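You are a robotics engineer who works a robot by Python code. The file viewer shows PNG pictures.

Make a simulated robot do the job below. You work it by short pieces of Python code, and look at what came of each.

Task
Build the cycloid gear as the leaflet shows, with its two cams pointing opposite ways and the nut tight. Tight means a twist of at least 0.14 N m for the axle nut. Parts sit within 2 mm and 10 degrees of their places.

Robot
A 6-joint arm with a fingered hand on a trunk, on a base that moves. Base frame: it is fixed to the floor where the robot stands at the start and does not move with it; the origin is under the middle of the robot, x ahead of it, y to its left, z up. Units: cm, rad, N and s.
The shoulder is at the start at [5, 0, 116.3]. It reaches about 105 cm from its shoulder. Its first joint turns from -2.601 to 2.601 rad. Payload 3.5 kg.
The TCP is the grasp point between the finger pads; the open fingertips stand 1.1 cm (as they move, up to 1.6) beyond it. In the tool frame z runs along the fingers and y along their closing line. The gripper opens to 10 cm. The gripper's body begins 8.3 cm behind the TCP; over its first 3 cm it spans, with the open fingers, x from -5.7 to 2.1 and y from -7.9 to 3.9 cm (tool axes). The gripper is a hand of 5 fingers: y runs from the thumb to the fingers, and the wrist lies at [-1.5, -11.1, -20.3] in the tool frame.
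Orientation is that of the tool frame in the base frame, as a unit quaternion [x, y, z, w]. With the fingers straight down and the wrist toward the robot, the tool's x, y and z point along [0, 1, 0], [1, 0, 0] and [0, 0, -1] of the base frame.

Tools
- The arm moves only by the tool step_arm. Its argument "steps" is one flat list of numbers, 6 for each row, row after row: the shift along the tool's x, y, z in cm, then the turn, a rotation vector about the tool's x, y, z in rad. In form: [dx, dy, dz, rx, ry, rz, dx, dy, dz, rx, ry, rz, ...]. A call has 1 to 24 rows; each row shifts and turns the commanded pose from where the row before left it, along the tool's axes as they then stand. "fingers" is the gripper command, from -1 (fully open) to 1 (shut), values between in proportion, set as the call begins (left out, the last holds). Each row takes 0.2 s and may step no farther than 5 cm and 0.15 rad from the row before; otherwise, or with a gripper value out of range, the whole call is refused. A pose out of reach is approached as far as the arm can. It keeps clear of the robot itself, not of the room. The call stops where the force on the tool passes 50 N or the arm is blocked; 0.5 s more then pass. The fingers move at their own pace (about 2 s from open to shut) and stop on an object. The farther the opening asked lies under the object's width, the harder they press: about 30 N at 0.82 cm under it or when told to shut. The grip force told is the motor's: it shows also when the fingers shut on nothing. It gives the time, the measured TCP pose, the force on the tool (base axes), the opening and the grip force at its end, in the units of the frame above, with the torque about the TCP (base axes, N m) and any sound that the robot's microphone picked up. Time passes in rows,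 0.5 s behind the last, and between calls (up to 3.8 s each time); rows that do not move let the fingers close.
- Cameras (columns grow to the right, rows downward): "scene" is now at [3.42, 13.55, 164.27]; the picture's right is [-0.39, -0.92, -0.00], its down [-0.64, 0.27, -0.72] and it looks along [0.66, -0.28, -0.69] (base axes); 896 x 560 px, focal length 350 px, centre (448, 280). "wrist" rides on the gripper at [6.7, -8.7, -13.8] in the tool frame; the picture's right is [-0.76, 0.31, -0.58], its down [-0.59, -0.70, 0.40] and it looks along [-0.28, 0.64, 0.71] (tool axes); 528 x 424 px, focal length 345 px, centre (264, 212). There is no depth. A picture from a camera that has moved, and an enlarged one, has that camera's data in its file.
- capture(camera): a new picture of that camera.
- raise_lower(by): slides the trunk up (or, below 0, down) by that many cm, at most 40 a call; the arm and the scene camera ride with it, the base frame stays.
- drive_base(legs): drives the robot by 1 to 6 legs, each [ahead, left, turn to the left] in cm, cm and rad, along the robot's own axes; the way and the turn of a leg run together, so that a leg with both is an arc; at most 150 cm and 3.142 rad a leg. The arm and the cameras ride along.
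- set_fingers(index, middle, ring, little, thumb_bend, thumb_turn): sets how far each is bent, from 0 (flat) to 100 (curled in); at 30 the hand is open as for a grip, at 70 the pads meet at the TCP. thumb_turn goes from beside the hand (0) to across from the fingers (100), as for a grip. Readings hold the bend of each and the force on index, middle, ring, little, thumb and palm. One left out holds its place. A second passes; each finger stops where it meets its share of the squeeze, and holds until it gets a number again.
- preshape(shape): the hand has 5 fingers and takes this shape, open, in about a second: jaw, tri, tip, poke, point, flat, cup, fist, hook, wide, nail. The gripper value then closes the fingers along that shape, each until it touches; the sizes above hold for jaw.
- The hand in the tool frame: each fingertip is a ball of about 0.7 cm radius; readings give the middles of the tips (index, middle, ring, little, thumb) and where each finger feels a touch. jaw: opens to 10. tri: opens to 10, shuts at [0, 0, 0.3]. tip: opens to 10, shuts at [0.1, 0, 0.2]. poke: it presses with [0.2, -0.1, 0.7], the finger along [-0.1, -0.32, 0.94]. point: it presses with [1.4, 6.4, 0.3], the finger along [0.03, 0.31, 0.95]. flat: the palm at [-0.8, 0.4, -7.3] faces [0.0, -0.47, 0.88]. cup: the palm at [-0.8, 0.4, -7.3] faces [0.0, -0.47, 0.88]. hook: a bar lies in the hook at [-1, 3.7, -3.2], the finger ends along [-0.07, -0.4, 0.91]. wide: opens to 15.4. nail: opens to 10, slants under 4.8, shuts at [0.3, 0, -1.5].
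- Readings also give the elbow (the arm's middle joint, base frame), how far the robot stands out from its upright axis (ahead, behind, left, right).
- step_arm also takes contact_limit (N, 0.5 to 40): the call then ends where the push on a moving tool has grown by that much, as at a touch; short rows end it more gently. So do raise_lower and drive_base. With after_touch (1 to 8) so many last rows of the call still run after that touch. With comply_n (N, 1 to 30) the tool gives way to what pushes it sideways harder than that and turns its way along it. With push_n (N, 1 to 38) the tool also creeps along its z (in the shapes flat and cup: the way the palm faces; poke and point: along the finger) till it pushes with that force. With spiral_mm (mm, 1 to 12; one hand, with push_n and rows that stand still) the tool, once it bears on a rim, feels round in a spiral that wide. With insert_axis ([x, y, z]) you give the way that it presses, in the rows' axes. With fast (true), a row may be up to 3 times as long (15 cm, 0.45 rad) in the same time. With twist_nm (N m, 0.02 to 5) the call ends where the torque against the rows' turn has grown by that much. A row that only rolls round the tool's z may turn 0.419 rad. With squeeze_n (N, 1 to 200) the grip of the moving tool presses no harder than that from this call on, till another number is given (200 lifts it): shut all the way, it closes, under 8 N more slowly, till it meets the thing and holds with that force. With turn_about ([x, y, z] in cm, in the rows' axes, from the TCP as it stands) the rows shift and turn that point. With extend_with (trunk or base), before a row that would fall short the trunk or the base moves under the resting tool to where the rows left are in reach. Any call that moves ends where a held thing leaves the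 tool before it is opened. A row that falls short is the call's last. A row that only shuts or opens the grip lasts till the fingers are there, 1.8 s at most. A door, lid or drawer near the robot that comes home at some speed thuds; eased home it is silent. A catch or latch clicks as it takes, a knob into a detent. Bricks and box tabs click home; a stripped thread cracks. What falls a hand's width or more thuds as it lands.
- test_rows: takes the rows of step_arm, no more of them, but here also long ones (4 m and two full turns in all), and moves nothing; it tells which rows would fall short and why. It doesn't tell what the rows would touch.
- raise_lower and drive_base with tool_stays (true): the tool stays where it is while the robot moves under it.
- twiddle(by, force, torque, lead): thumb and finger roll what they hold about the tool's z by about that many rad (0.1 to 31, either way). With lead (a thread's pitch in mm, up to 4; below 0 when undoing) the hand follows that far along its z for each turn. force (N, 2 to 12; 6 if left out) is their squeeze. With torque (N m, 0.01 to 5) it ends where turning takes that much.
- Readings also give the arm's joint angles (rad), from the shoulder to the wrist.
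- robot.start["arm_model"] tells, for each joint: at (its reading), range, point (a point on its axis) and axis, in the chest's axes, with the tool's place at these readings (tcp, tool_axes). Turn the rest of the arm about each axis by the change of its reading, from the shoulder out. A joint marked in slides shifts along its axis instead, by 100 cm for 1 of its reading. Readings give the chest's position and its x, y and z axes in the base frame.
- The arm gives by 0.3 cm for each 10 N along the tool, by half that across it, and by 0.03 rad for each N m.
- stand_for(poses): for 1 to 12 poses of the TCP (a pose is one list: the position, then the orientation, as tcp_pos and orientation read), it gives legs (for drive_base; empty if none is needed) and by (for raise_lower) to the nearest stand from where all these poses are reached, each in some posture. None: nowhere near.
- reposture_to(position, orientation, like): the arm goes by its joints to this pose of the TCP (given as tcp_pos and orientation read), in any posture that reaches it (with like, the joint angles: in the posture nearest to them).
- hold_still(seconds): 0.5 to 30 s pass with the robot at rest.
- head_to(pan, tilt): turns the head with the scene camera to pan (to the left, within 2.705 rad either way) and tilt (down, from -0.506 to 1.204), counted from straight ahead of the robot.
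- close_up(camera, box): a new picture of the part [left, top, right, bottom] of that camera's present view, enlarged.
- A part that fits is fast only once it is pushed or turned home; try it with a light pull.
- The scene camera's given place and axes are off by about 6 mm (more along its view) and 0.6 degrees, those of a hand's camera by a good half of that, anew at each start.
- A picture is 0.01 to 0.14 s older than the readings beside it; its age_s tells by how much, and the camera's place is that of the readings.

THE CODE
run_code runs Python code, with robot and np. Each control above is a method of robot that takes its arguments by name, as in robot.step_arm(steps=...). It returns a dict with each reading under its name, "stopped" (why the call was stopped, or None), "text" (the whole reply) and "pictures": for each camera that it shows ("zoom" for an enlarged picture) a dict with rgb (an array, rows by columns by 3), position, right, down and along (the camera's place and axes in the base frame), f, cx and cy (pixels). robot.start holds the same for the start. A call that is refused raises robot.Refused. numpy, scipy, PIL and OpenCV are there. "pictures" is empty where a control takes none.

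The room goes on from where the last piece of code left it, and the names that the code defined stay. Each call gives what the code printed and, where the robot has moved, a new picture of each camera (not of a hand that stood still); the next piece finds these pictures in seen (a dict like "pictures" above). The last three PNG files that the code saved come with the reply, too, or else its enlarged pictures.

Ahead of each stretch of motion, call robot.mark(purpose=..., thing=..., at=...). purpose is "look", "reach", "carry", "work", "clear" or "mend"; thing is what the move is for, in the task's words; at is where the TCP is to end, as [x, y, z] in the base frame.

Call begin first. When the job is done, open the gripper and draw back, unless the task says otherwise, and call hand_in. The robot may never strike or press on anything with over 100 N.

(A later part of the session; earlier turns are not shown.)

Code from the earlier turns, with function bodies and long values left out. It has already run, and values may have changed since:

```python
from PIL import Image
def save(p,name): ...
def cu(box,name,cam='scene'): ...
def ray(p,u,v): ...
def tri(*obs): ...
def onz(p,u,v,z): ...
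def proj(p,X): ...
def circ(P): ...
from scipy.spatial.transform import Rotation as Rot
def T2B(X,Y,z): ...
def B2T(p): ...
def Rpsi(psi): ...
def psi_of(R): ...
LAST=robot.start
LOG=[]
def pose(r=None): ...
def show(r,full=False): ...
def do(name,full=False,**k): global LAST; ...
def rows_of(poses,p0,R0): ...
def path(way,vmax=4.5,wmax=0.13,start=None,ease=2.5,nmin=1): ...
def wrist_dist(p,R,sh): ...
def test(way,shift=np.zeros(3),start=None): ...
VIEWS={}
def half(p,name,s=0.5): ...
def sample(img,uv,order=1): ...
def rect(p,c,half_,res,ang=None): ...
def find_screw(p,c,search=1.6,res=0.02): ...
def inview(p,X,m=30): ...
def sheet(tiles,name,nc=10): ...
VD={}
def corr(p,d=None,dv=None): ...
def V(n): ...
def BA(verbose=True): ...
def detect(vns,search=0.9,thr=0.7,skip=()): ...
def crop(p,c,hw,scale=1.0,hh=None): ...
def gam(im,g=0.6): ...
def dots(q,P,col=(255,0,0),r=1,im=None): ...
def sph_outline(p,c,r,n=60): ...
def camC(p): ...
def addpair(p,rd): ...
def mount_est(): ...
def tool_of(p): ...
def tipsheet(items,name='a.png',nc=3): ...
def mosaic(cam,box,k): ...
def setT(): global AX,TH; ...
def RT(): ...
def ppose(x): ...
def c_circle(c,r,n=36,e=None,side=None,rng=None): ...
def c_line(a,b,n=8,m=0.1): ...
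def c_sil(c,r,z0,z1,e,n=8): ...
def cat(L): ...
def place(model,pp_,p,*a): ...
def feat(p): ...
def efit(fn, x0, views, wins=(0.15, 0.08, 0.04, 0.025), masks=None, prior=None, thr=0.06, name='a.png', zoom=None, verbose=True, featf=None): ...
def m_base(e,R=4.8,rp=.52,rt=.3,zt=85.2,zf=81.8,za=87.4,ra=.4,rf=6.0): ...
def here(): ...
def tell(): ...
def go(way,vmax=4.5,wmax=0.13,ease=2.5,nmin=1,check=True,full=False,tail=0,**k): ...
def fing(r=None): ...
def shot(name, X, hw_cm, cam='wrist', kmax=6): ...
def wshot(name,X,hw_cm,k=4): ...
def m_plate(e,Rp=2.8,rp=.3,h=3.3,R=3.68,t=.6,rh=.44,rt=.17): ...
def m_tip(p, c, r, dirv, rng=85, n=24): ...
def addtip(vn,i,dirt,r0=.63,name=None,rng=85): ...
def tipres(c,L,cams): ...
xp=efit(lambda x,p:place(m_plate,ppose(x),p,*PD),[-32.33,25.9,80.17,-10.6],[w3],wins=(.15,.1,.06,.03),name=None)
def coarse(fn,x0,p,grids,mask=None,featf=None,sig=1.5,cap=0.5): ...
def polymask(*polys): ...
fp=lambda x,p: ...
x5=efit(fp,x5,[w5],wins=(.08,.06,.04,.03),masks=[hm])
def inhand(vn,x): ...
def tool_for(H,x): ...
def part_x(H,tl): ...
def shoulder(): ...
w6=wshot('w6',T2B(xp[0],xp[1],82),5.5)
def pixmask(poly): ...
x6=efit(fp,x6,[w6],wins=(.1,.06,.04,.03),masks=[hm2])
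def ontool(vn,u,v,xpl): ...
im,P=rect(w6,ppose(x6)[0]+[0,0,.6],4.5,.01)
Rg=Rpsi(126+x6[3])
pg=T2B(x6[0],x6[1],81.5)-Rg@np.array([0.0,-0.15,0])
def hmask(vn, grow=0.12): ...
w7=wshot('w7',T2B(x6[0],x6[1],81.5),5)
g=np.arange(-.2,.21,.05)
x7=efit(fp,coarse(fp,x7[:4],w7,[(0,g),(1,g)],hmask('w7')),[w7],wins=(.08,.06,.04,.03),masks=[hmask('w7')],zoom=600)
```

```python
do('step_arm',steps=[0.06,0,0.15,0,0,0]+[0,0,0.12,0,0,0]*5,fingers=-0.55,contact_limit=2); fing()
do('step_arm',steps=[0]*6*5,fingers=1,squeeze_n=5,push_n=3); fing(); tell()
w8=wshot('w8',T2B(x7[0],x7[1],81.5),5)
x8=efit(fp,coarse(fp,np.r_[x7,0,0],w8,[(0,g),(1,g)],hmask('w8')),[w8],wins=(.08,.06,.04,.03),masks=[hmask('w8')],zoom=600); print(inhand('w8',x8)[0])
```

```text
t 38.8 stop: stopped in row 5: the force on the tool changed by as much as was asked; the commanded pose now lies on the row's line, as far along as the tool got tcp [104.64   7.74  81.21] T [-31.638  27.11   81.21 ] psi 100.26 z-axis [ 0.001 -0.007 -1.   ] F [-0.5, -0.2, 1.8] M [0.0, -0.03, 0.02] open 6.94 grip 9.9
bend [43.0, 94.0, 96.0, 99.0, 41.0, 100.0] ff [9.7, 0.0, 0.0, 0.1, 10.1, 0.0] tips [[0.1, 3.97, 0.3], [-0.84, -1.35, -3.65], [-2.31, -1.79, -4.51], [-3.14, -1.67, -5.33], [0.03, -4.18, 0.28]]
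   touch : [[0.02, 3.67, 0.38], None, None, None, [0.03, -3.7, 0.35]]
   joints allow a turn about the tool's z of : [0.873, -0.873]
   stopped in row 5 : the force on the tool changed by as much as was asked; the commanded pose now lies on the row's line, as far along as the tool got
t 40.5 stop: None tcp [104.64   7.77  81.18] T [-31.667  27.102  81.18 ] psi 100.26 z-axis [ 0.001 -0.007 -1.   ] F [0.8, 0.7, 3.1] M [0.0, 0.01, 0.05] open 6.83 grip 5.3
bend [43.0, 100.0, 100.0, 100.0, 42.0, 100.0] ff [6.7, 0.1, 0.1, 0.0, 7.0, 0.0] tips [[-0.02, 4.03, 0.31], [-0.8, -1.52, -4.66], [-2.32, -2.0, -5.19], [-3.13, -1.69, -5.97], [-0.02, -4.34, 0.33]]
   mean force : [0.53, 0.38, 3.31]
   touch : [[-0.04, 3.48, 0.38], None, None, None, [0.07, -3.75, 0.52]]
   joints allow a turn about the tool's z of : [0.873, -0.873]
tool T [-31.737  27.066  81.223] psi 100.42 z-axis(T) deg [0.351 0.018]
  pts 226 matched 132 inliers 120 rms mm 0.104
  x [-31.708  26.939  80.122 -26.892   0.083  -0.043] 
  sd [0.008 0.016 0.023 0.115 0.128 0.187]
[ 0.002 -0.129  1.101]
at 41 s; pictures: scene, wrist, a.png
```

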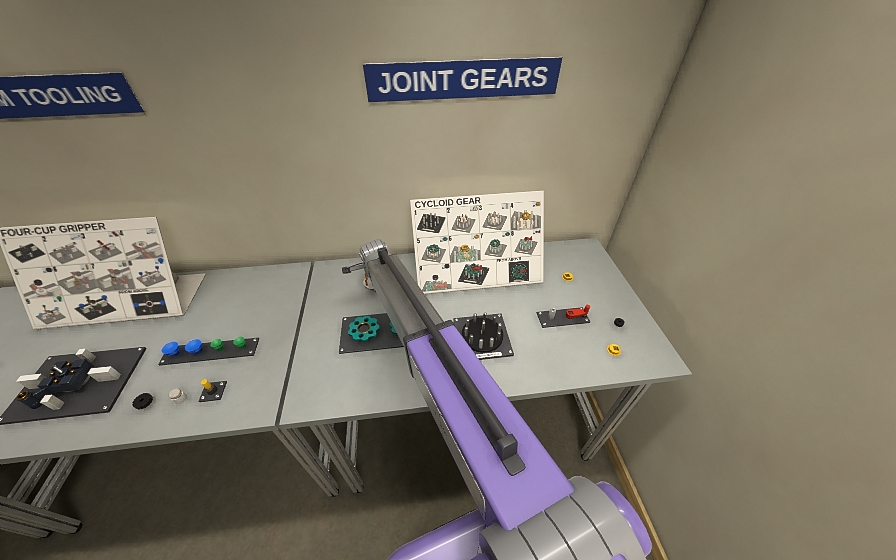

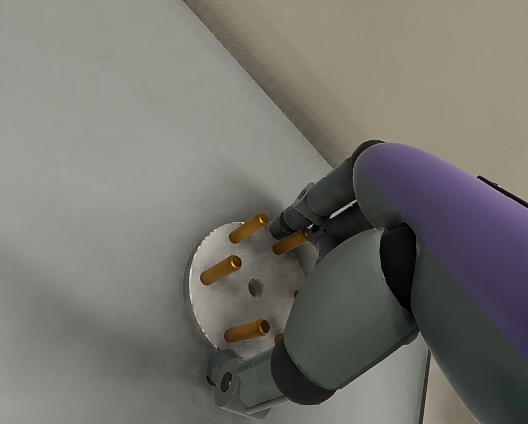

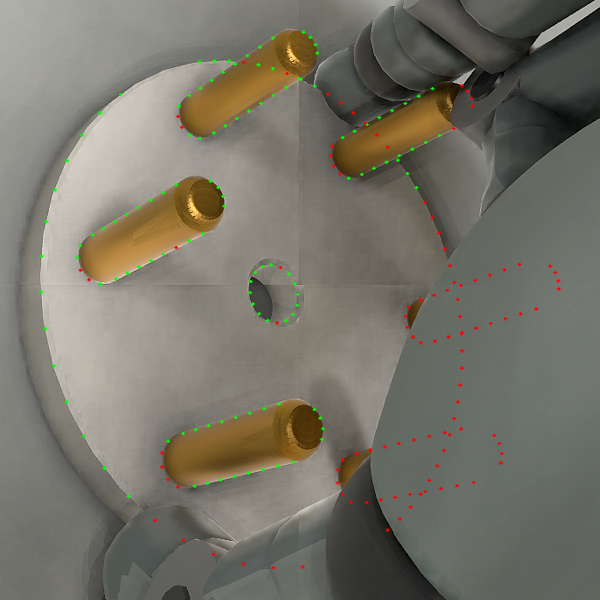

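```python
robot.mark(purpose='carry',thing='output plate with six pins',at=list(T2B(0,0,84.8)))
do('step_arm',steps=[0,0,-0.4,0,0,0,0,0,-0.6,0,0,0]); fing()
def held(name,H,f,g=np.arange(-.2,.21,.05),png='a.png',hw=5,zoom=600,k=4,**kw):
    x0=part_x(H,here()); w=wshot(name,T2B(x0[0],x0[1],x0[2]+.8),hw,k); x0=part_x(H,tool_of(VIEWS[name])); m=hmask(name)
    x=efit(f,coarse(f,x0,w,[(0,g),(1,g)],m),[w],wins=(.08,.06,.04,.03),masks=[m],zoom=zoom,name=png,**kw); Hn=inhand(name,x)
    print('in hand',Hn[0],'turn vs before deg',np.degrees(Rot.from_matrix(Hn[1]@H[1].T).as_rotvec())); return x,Hn
H8=inhand('w8',x8); x9,H9=held('w9',H8,fp)
```

```text
t 41.4 stop: None tcp [104.65   7.63  82.05] T [-31.534  27.147  82.05 ] psi 100.26 z-axis [ 0.001 -0.007 -1.   ] F [-0.1, 0.1, -0.7] M [0.0, -0.02, 0.03] open 6.77 grip 4.6
bend [44.0, 100.0, 100.0, 100.0, 42.0, 100.0] ff [5.2, 0.0, 0.0, 0.0, 5.2, 0.1] tips [[0.0, 3.87, 0.33], [-0.8, -1.52, -4.66], [-2.32, -2.0, -5.19], [-3.13, -1.69, -5.97], [-0.02, -4.34, 0.33]]
   touch : [[-0.13, 3.52, 0.48], None, None, None, [0.11, -3.62, 0.54]]
   joints allow a turn about the tool's z of : [0.873, -0.873]
  pts 226 matched 133 inliers 121 rms mm 0.100
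  x [-31.579  26.923  80.871 -26.956  -0.123   0.262] 
  sd [0.008 0.017 0.023 0.105 0.148 0.198]
in hand [-0.002 -0.152  1.224] turn vs before deg [0.105 0.318 0.033]
at 41 s; pictures: scene, wrist, a.png
```

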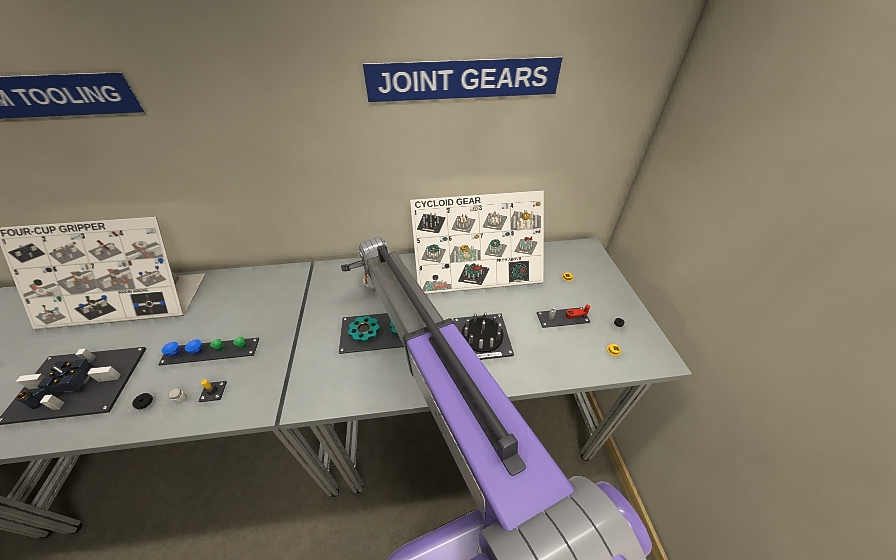

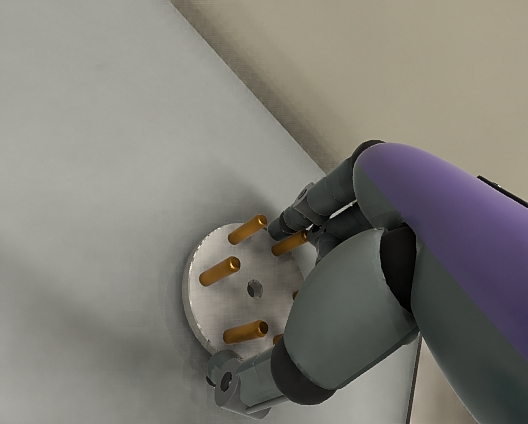

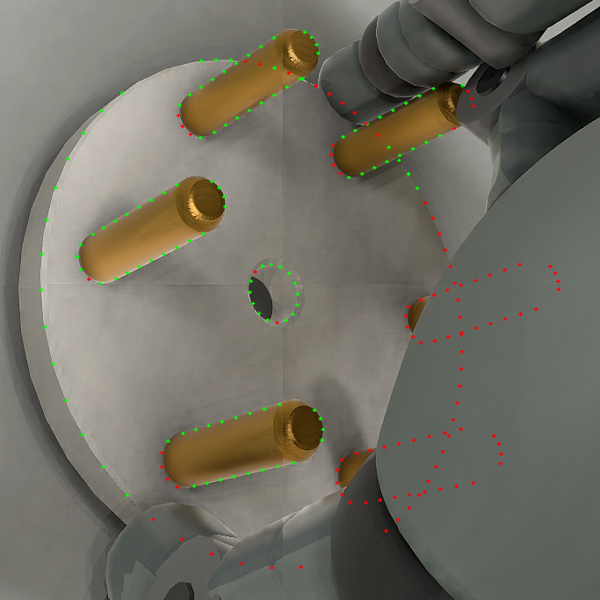

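```python
do('hold_still',seconds=2); fing()
x10,H10=held('w10',H9,fp)
```

```text
t 43.4 stop: None tcp [104.66   7.63  82.08] T [-31.537  27.157  82.08 ] psi 100.26 z-axis [ 0.001 -0.007 -1.   ] F [-0.6, 0.0, 0.3] M [-0.02, 0.02, -0.02] open 4.21 grip 0.1
bend [60.0, 98.0, 99.0, 100.0, 54.0, 100.0] ff [0.1, 0.1, 0.0, 0.0, 0.0, 0.2] tips [[0.04, 1.92, 0.31], [-0.89, -1.5, -4.45], [-2.32, -1.95, -4.97], [-3.11, -1.77, -5.76], [-0.01, -2.68, 0.12]]
   mean force : [-0.11, -0.04, -0.52]
  pts 226 matched 57 inliers 43 rms mm 0.082
  x [-31.707  27.077  80.905 -26.687   0.152   0.631] 
  sd [0.012 0.032 0.039 0.178 0.187 0.23 ]
in hand [0.095 0.005 1.222] turn vs before deg [-0.313  0.308 -0.268]
at 44 s; pictures: scene, wrist, a.png
```

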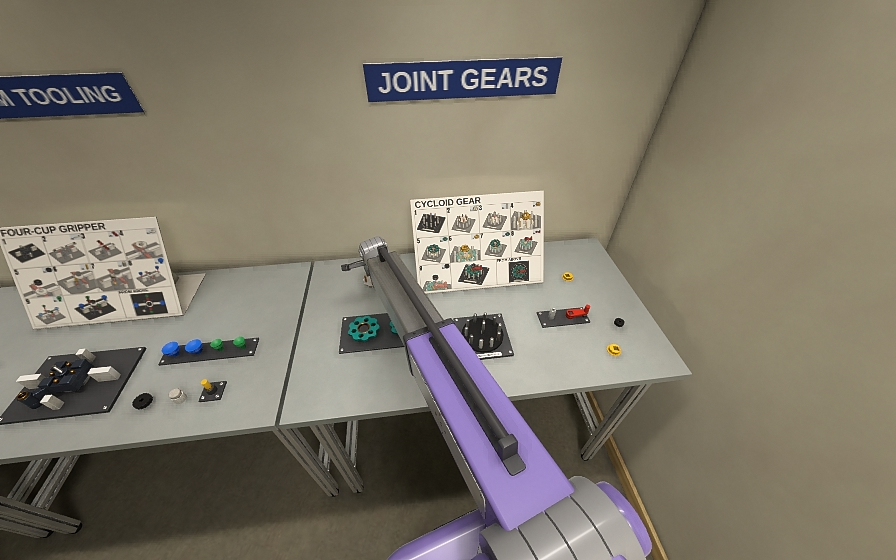

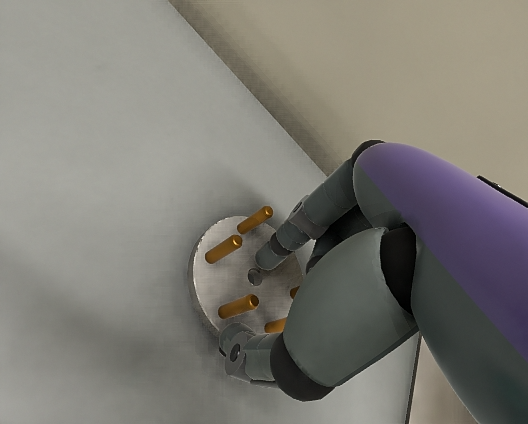

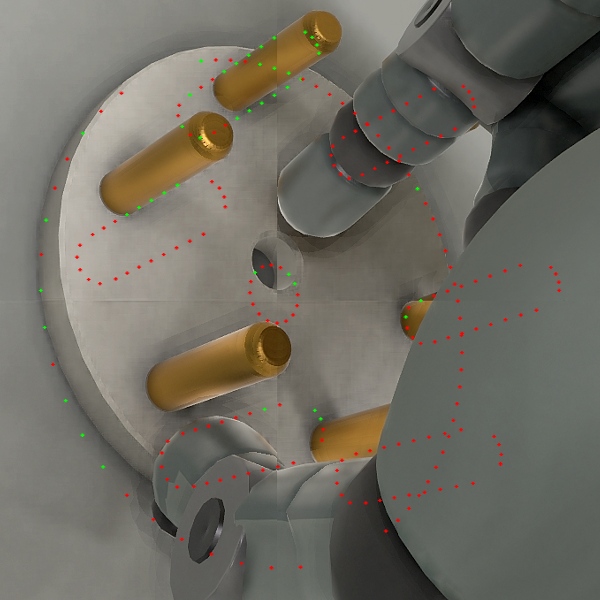

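```python
tell(); w11=wshot('w11',T2B(-31.6,27.5,81),6)
q=dict(w11); q['rgb']=gam(w11['rgb']); save(q,'b.png'); print(q['rgb'].shape)
print(robot.test_rows(steps=[0]*6)['text'])
```

```text
tool T [-31.624  27.093  82.133] psi 100.39 z-axis(T) deg [ 0.33 -0.03]
(1272, 1056, 3)
every row is in reach
fingertips at the last pose, as now bent (base frame): [[105.7, 7.7, 81.9], [103.4, 7.0, 85.4], [102.7, 5.5, 86.1], [102.8, 4.6, 87.0], [103.7, 7.8, 81.9]]
at 47 s; pictures: scene, wrist, b.png
```

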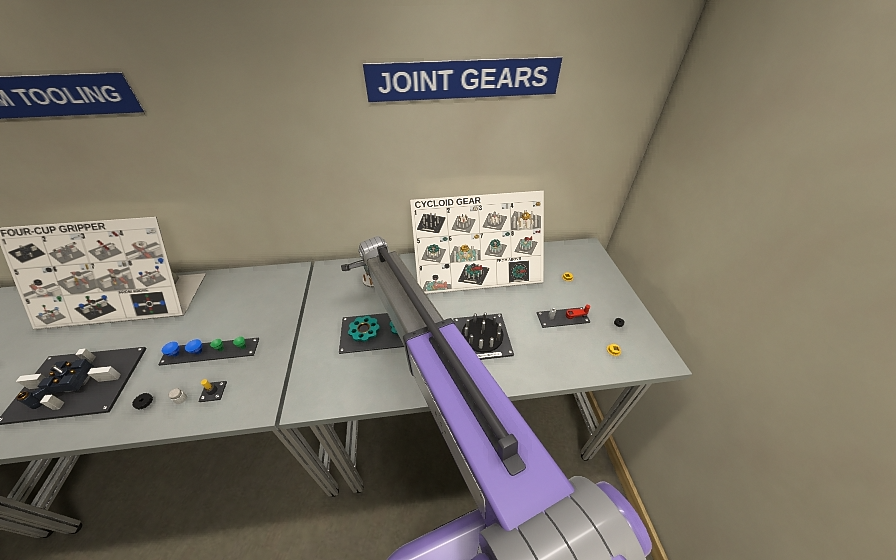

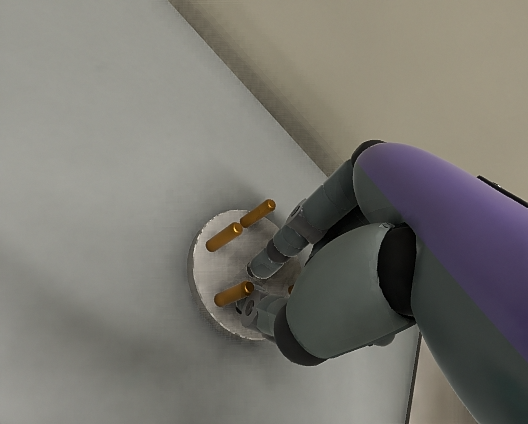

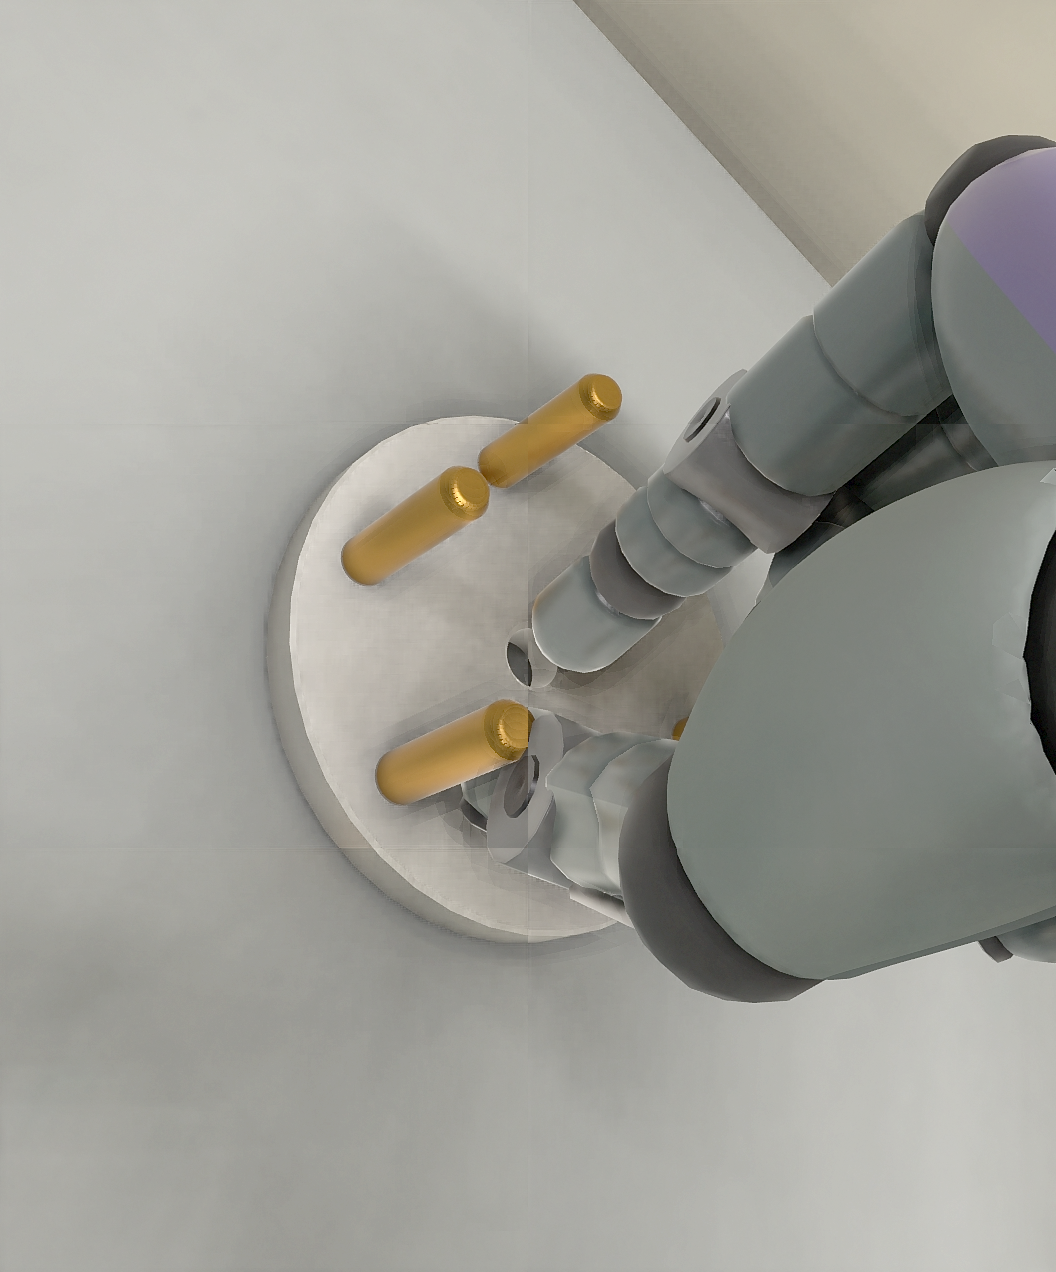

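```python
robot.mark(purpose='mend',thing='output plate with six pins',at=list(T2B(-31.7,27.9,81.0)))
c=B2T(onz(w11,532,657,80.75)); m=hmask('w11')
VIEWS['w11']['read']['fingertips'][0]=[0,1.0,.35]; VIEWS['w11']['read']['fingertips'][4]=[0,-1.0,.3]; m=hmask('w11')
x11=coarse(fp,[c[0],c[1],80.05,-48],w11,[(0,g),(1,g),(3,np.arange(-10,10.1,1))],m)
x11=efit(fp,x11,[w11],wins=(.1,.06,.04,.03),masks=[m],zoom=600)
do('step_arm',steps=[0,0,-0.8,0,0,0, 0,0,-1.2,0,0,0, 0,0,-1.0,0,0,0, 0,0,-0.4,0,0,0],fingers=-1); fing()
do('set_fingers',middle=8,ring=8,little=8); fing()
```

```text
pts 226 matched 106 inliers 98 rms mm 0.090
  x [-31.92   28.343  80.086 -42.695] 
  sd [0.006 0.015 0.02  0.133]
t 50.8 stop: None tcp [104.74   7.6   85.39] T [-31.528  27.242  85.39 ] psi 100.26 z-axis [ 0.001 -0.007 -1.   ] F [-0.6, -0.3, 0.4] M [0.02, -0.01, 0.01] open 8.72 grip 0.1
bend [36.0, 91.0, 93.0, 96.0, 34.0, 100.0] ff [0.1, 0.0, 0.0, 0.0, 0.0, 0.0] tips [[0.03, 4.96, 0.07], [-0.83, -1.1, -3.18], [-2.32, -1.65, -3.97], [-3.3, -1.65, -4.87], [-0.04, -5.14, 0.3]]
   joints allow a turn about the tool's z of : [0.873, -0.873]
t 52.2 stop: None tcp [104.74   7.6   85.38] T [-31.528  27.242  85.38 ] psi 100.26 z-axis [ 0.001 -0.007 -1.   ] F [-0.2, 0.7, 0.6] M [0.0, 0.01, -0.03] open 9.84 grip 0.0
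bend [30.0, 85.0, 87.0, 92.0, 28.0, 98.0] ff [0.0, 0.0, 0.0, 0.0, 0.1, 0.0] tips [[0.16, 5.54, -0.06], [-1.0, -0.59, -2.27], [-2.65, -1.12, -3.05], [-3.6, -1.39, -4.28], [0.03, -5.87, 0.33]]
   mean force : [-0.05, 0.01, -0.01]
at 52 s; pictures: scene, wrist, a.png
```

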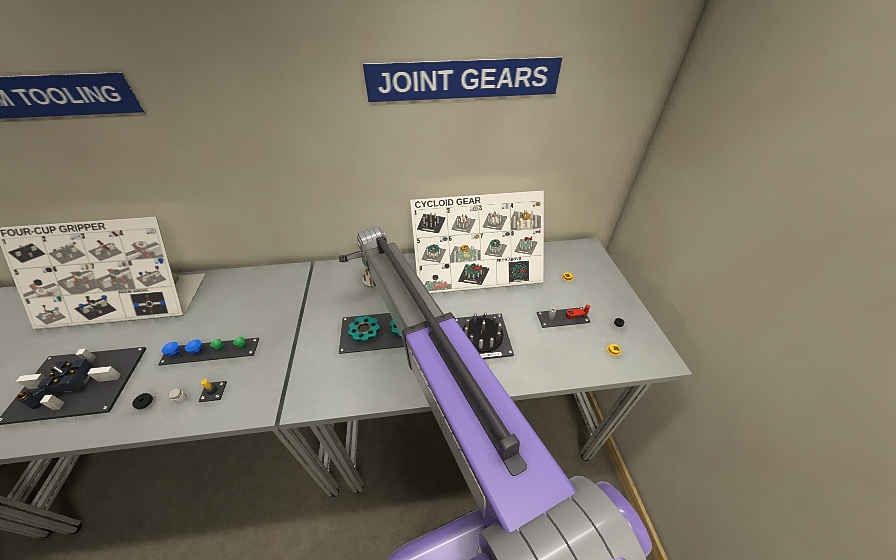

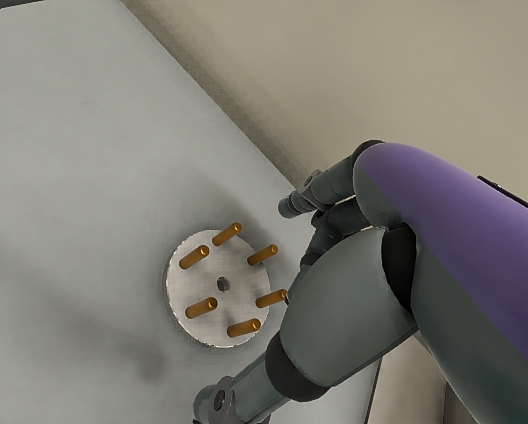

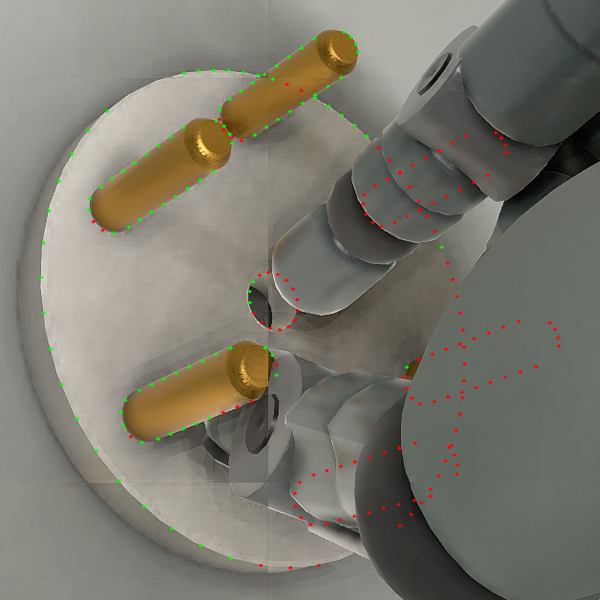

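```python
def tipsnow():
    import re,ast
    t=robot.test_rows(steps=[0]*6)['text']; P=np.array(ast.literal_eval(re.search(r'frame\): (\[\[.*\]\])',t).group(1))); tp,R=here(); return (P-tp)@R
print(tipsnow()); tell()
w12=wshot('w12',T2B(-31.9,28.3,81),5); m=hmask('w12')
x12=efit(fp,coarse(fp,x11,w12,[(0,np.arange(-.5,.51,.07)),(1,np.arange(-.5,.51,.07)),(3,np.arange(-8,8.1,2))],m),[w12],wins=(.1,.06,.04,.03),masks=[m],zoom=600)
print(tipsnow())
```

```text
[[ 0.002  5.41  -0.228]
 [-1.077 -0.73  -2.414]
 [-2.729 -1.308 -3.103]
 [-3.657 -1.541 -4.397]
 [-0.05  -5.917  0.186]]
tool T [-31.717  27.156  85.379] psi 100.40 z-axis(T) deg [ 0.351 -0.007]
  pts 226 matched 216 inliers 206 rms mm 0.097
  x [-32.051  28.393  80.025 -42.755] 
  sd [0.005 0.009 0.015 0.08 ]
[[ 0.002  5.41  -0.228]
 [-1.077 -0.73  -2.414]
 [-2.729 -1.308 -3.103]
 [-3.657 -1.541 -4.397]
 [-0.05  -5.917  0.186]]
at 52 s; pictures: scene, wrist, a.png
```

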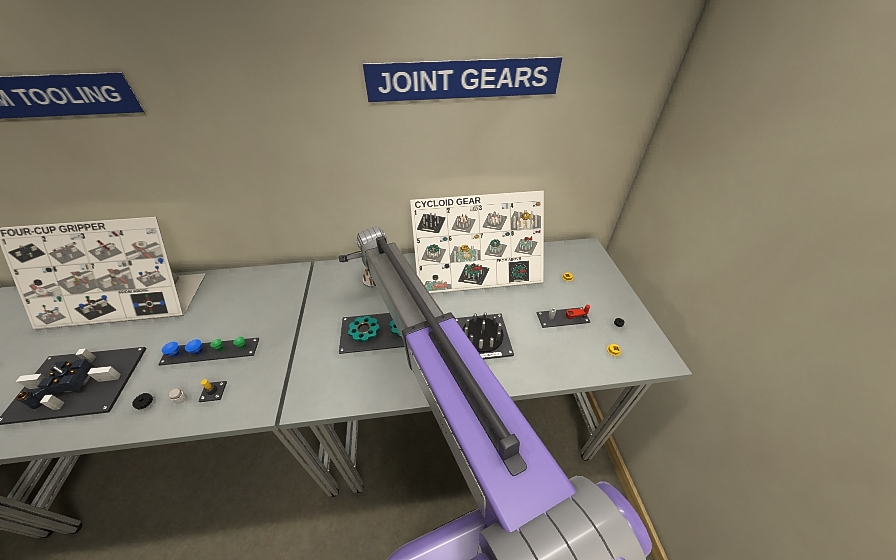

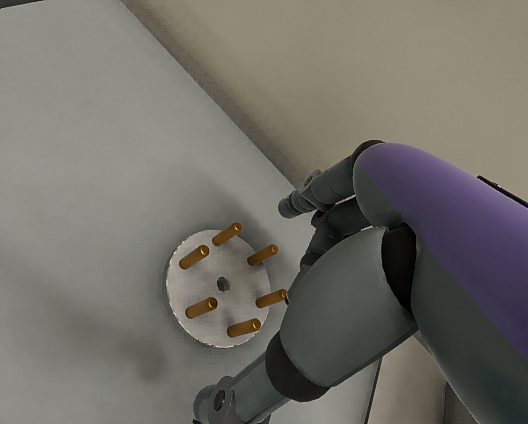

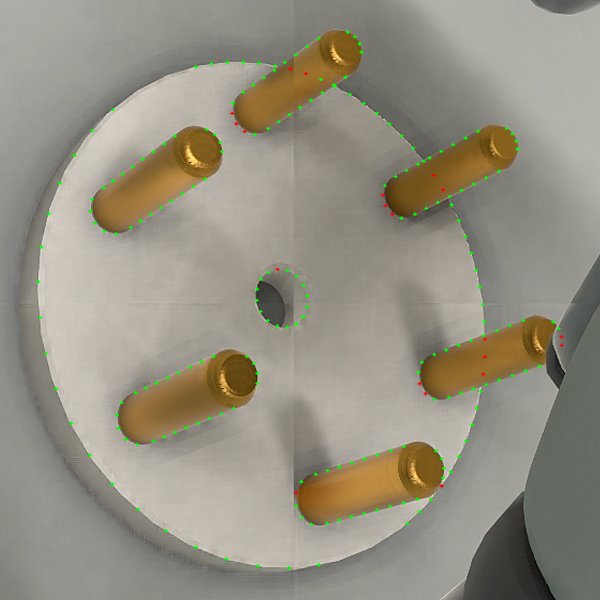

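```python
do('preshape',shape='jaw'); fing()
do('set_fingers',index=37,thumb_bend=37,middle=8,ring=8,little=8); fing()
Rg=Rpsi(162+x12[3]-4.1); pg=T2B(x12[0],x12[1],81.55)-Rg@np.array([0.31,-0.12,0])
r=go([(np.r_[pg[:2],84.9],Rg),(pg,Rg)],vmax=1.0,wmax=.07,ease=2); fing()
```

```text
t 53.1 stop: None tcp [104.75   7.6   85.37] T [-31.531  27.252  85.37 ] psi 100.26 z-axis [ 0.001 -0.007 -1.   ] F [0.7, -0.9, 0.0] M [0.01, -0.02, 0.01] open 9.81 grip 0.0
bend [30.0, 34.0, 34.0, 41.0, 30.0, 98.0] ff [0.0, 0.0, 0.1, 0.0, 0.0, 0.0] tips [[0.6, 5.44, 0.02], [-1.11, 5.26, 0.4], [-2.69, 5.07, 0.27], [-4.34, 4.57, -1.64], [0.03, -5.87, 0.33]]
t 54.4 stop: None tcp [104.74   7.6   85.38] T [-31.528  27.242  85.38 ] psi 100.26 z-axis [ 0.001 -0.007 -1.   ] F [-0.1, -0.1, 0.6] M [0.0, 0.0, 0.02] open 8.3 grip 0.0
bend [37.0, 22.0, 27.0, 27.0, 37.0, 98.0] ff [0.1, 0.0, 0.0, 0.0, 0.0, 0.0] tips [[0.59, 4.87, 0.22], [-1.05, 7.01, 0.0], [-2.9, 6.28, -0.28], [-4.66, 5.6, -2.25], [0.11, -4.89, 0.3]]
   mean force : [-0.03, -0.13, -0.05]
t 56.8 stop: None tcp [106.12   7.51  81.67] T [-31.792  28.599  81.67 ] psi 115.02 z-axis [-0.001 -0.002 -1.   ] F [-0.1, 0.6, 0.1] M [0.02, 0.02, 0.01] open 9.59 grip 0.0
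bend [37.0, 10.0, 13.0, 10.0, 4.0, 100.0] ff [0.1, 0.1, 0.1, 0.0, 0.1, 0.0] tips [[0.59, 4.87, 0.22], [-1.15, 8.75, -1.01], [-2.98, 7.8, -1.06], [-4.98, 6.72, -3.15], [1.54, -6.19, -0.04]]
   joints allow a turn about the tool's z of : [1.047, -0.524]
at 57 s; pictures: scene, wrist
```

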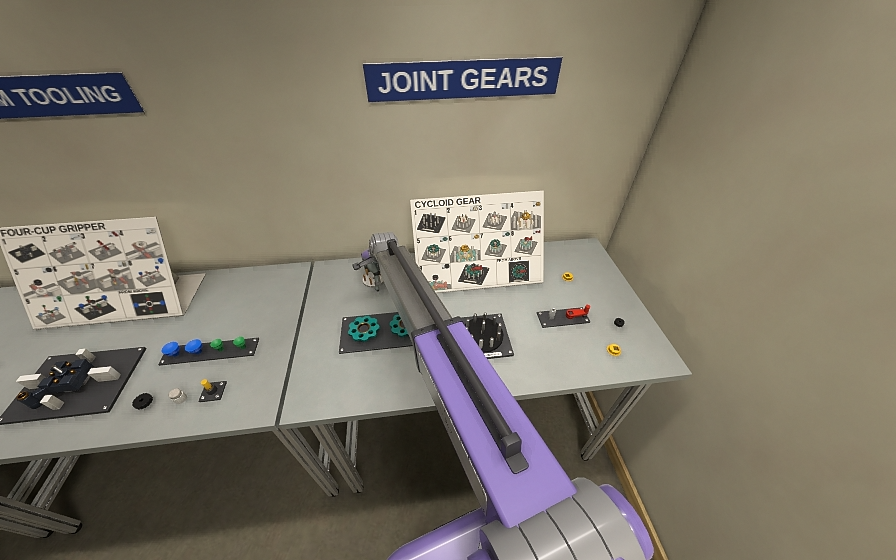

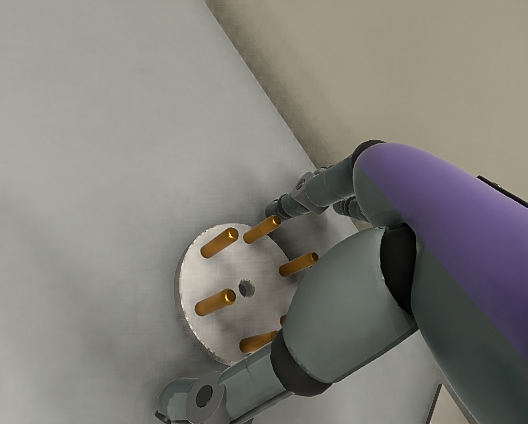

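```python
print(LAST['text']); print(LOG[-2][2]['text']); print(tipsnow()); tell()
w13=wshot('w13',T2B(-31.9,28.3,81),6); m=hmask('w13')
x13=efit(fp,coarse(fp,x12,w13,[(0,g),(1,g)],m),[w13],wins=(.1,.06,.04,.03),masks=[m],zoom=600); print(inhand('w13',x13)[0])
q=dict(w13); q['rgb']=gam(w13['rgb']); half(q,'b.png',.7)
```

```text
time_s: 56.8
tcp_pos: [106.12, 7.51, 81.67]
orientation: [0.641, 0.768, -0.001, 0.0]
wrist_force: [-0.1, 0.6, 0.1]
moment: [0.02, 0.02, 0.01]
opening: 9.59
finger_force: 0.0
shape: fingers
bend: [37.0, 10.0, 13.0, 10.0, 4.0, 100.0]
finger forces: [0.1, 0.1, 0.1, 0.0, 0.1, 0.0]
fingertips: [[0.59, 4.87, 0.22], [-1.15, 8.75, -1.01], [-2.98, 7.8, -1.06], [-4.98, 6.72, -3.15], [1.54, -6.19, -0.04]]
joint angles: [-0.01, 1.389, 0.0, 0.304, 0.152, -0.756, -0.248]
elbow: [85.54, 3.8, 103.97]
joints allow a turn about the tool's z of: [1.047, -0.524]
trunk travel left (down, up): [-65.8, 5.2]
robot x, y, heading: [13.06, 3.0, 0.004]
stands out: [102.9, 34.4, 31.0, 31.0]
chest position: [13.27, 3.04, 116.3]
chest axes: [[1.0, 0.0001, -0.0013], [-0.0001, 1.0, -0.0007], [0.0013, 0.0007, 1.0]]
head pan, tilt: [-0.396, 0.766]
time_s: 54.4
tcp_pos: [104.74, 7.6, 85.38]
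orientation: [0.734, 0.679, -0.002, 0.003]
wrist_force: [-0.1, -0.1, 0.6]
mean force: [-0.03, -0.13, -0.05]
moment: [0.0, 0.0, 0.02]
opening: 8.3
finger_force: 0.0
shape: fingers
bend: [37.0, 22.0, 27.0, 27.0, 37.0, 98.0]
finger forces: [0.1, 0.0, 0.0, 0.0, 0.0, 0.0]
fingertips: [[0.59, 4.87, 0.22], [-1.05, 7.01, 0.0], [-2.9, 6.28, -0.28], [-4.66, 5.6, -2.25], [0.11, -4.89, 0.3]]
joint angles: [-0.054, 1.433, 0.0, 0.279, -0.117, -0.794, 0.183]
elbow: [83.07, 6.54, 107.54]
trunk travel left (down, up): [-65.8, 5.2]
robot x, y, heading: [13.06, 3.0, 0.004]
stands out: [99.3, 34.4, 31.0, 31.0]
chest position: [13.26, 3.05, 116.3]
chest axes: [[1.0, 0.0001, -0.0012], [-0.0001, 1.0, -0.0008], [0.0012, 0.0008, 1.0]]
head pan, tilt: [-0.396, 0.766]
[[ 0.509  4.763  0.054]
 [-1.142  8.725 -1.158]
 [-3.096  7.751 -1.26 ]
 [-5.028  6.674 -3.262]
 [ 1.439 -6.253 -0.218]]
tool T [-31.808  28.585  81.564] psi 115.25 z-axis(T) deg [-0.057 -0.172]
  pts 226 matched 177 inliers 159 rms mm 0.110
  x [-31.986  28.343  79.94  -42.691] 
  sd [0.004 0.011 0.016 0.103]
[ 0.261 -0.139  1.625]
at 57 s; pictures: scene, wrist, a.png, b.png
```

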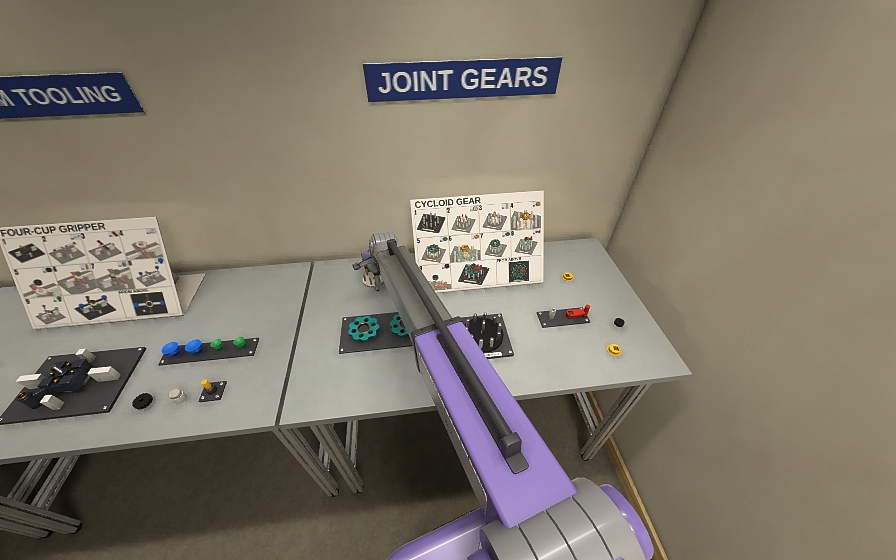

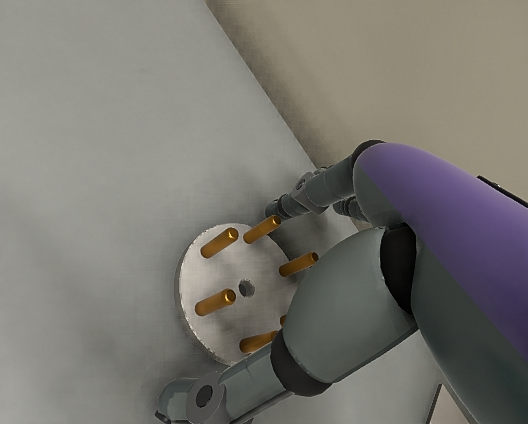

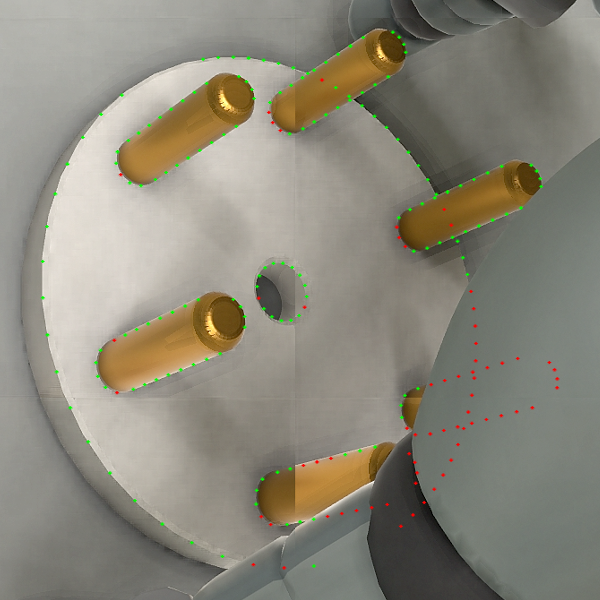

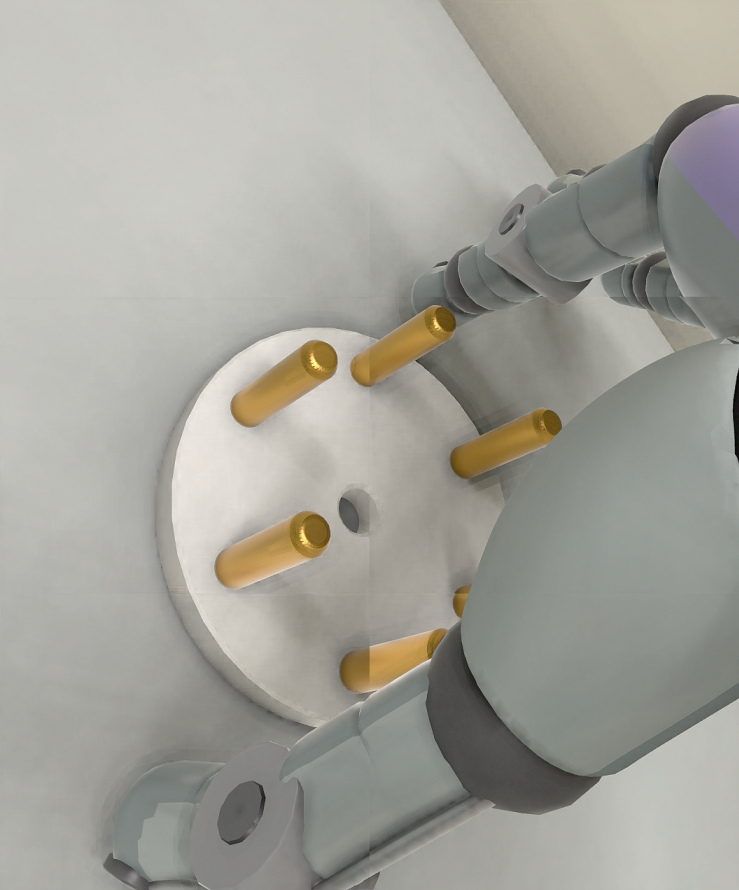

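```python
do('set_fingers',index=39,thumb_bend=37,thumb_turn=98); fing()
do('step_arm',steps=[-0.03,0,0.15,0,0,0]+[0,0,0.1,0,0,0]*2); fing()
```

```text
t 58.1 stop: None tcp [106.11   7.51  81.67] T [-31.789  28.59   81.67 ] psi 115.02 z-axis [-0.001 -0.002 -1.   ] F [-0.5, -0.2, 0.1] M [-0.04, 0.0, 0.0] open 9.84 grip 0.1
bend [39.0, 8.0, 9.0, 6.0, 6.0, 98.0] ff [0.1, 0.0, 0.0, 0.0, 0.0, 0.0] tips [[0.62, 4.48, 0.29], [-1.15, 9.13, -1.18], [-3.09, 8.35, -1.47], [-5.11, 6.85, -3.39], [1.71, -6.82, -0.08]]
   mean force : [0.13, 0.04, 0.1]
t 59.3 stop: None tcp [106.14   7.39  81.35] T [-31.681  28.649  81.35 ] psi 115.02 z-axis [-0.001 -0.002 -1.   ] F [-0.5, -0.1, -0.2] M [-0.01, 0.01, 0.03] open 10.08 grip 0.1
bend [39.0, 8.0, 7.0, 5.0, 10.0, 97.0] ff [0.0, 0.0, 0.0, 0.0, 0.1, 0.1] tips [[0.62, 4.48, 0.29], [-1.15, 9.13, -1.18], [-3.03, 8.58, -1.8], [-5.05, 7.03, -3.38], [1.06, -7.06, -0.04]]
   joints allow a turn about the tool's z of : [1.047, -0.524]
at 59 s; pictures: scene, wrist
```

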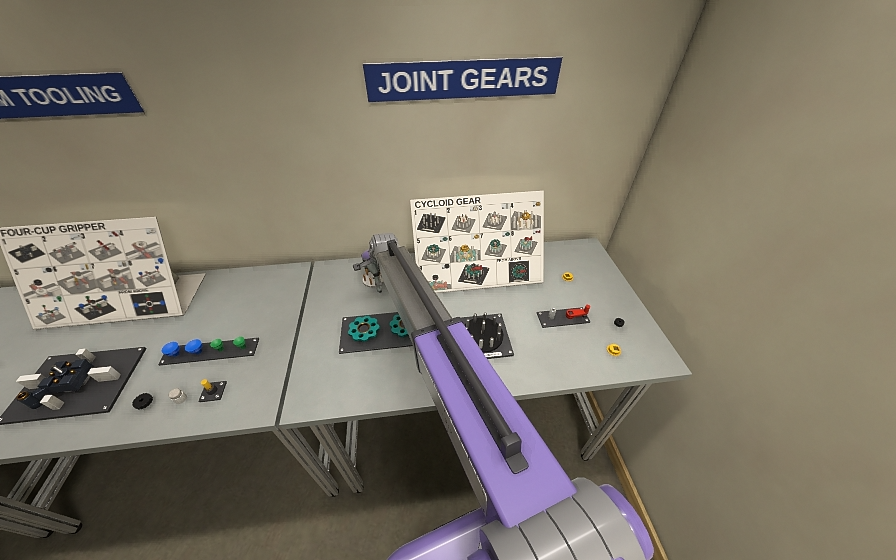

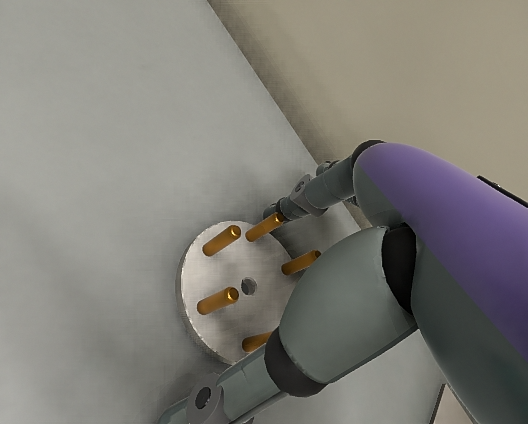

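```python
print(tipsnow()); do('hold_still',seconds=2); fing()
```

```text
[[ 0.647  4.518  0.27 ]
 [-1.11   9.073 -1.236]
 [-3.057  8.609 -1.841]
 [-5.095  7.009 -3.446]
 [ 1.156 -6.982 -0.027]]
t 61.3 stop: None tcp [106.14   7.39  81.35] T [-31.681  28.649  81.35 ] psi 115.02 z-axis [-0.001 -0.002 -1.   ] F [-0.7, -0.7, 1.1] M [0.01, 0.03, -0.04] open 9.62 grip 0.1
bend [39.0, 8.0, 5.0, 5.0, 23.0, 96.0] ff [0.1, 0.0, 0.0, 0.0, 0.1, 0.0] tips [[0.62, 4.48, 0.29], [-1.15, 9.13, -1.18], [-3.1, 8.81, -1.95], [-5.05, 7.03, -3.38], [0.14, -6.61, 0.23]]
   mean force : [0.09, -0.06, -0.02]
at 61 s; pictures: scene, wrist
```

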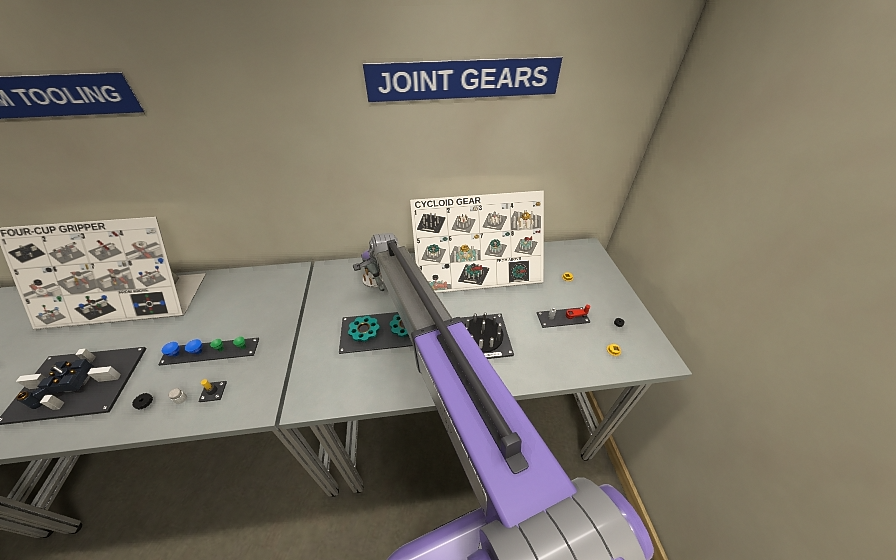

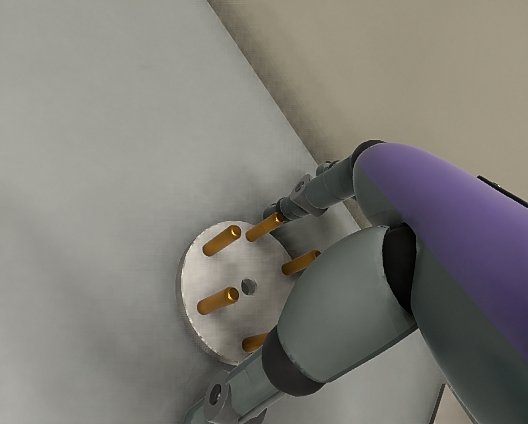

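```python
do('set_fingers',thumb_bend=39,thumb_turn=98); fing()
do('hold_still',seconds=1.5); fing()
do('step_arm',steps=[0,0,0.08,0,0,0]*10,contact_limit=4); fing(); tell()
```

```text
t 62.2 stop: None tcp [106.14   7.39  81.35] T [-31.681  28.649  81.35 ] psi 115.02 z-axis [-0.001 -0.002 -1.   ] F [-0.2, 0.9, 0.5] M [-0.01, 0.02, 0.0] open 9.67 grip 0.0
bend [39.0, 8.0, 5.0, 5.0, 23.0, 96.0] ff [0.0, 0.0, 0.0, 0.0, 0.1, 0.0] tips [[0.62, 4.48, 0.29], [-1.15, 9.13, -1.18], [-3.1, 8.81, -1.95], [-5.05, 7.03, -3.38], [0.14, -6.61, 0.23]]
   mean force : [-0.04, -0.24, 0.19]
t 63.7 stop: None tcp [106.14   7.39  81.35] T [-31.681  28.649  81.35 ] psi 115.02 z-axis [-0.001 -0.002 -1.   ] F [0.6, 0.2, 0.0] M [0.0, 0.0, 0.0] open 9.65 grip 0.1
bend [39.0, 8.0, 5.0, 5.0, 21.0, 97.0] ff [0.0, 0.0, 0.0, 0.0, 0.0, 0.0] tips [[0.62, 4.48, 0.29], [-1.15, 9.13, -1.18], [-3.1, 8.81, -1.95], [-5.05, 7.03, -3.38], [0.02, -6.55, 0.21]]
   mean force : [0.01, 0.29, -0.04]
t 66.3 stop: stopped in row 10: the force on the tool changed by as much as was asked; the commanded pose now lies on the row's line, as far along as the tool got tcp [106.05   7.33  80.83] T [-31.6    28.577  80.83 ] psi 115.11 z-axis [-0.001 -0.002 -1.   ] F [0.7, 0.4, 2.2] M [0.01, 0.0, 0.03] open 9.8 grip 1.6
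bend [39.0, 8.0, 5.0, 5.0, 14.0, 98.0] ff [1.3, 0.0, 0.0, 0.1, 0.7, 0.0] tips [[0.61, 4.57, 0.33], [-1.15, 9.13, -1.18], [-3.1, 8.81, -1.95], [-5.05, 7.03, -3.38], [0.35, -6.7, 0.09]]
   touch : [[0.6, 4.57, 0.74], None, None, None, [0.41, -6.69, 0.84]]
   joints allow a turn about the tool's z of : [1.047, -0.349]
   stopped in row 10 : the force on the tool changed by as much as was asked; the commanded pose now lies on the row's line, as far along as the tool got
tool T [-31.8    28.533  80.781] psi 115.22 z-axis(T) deg [-0.071 -0.132]
at 66 s; pictures: scene, wrist
```

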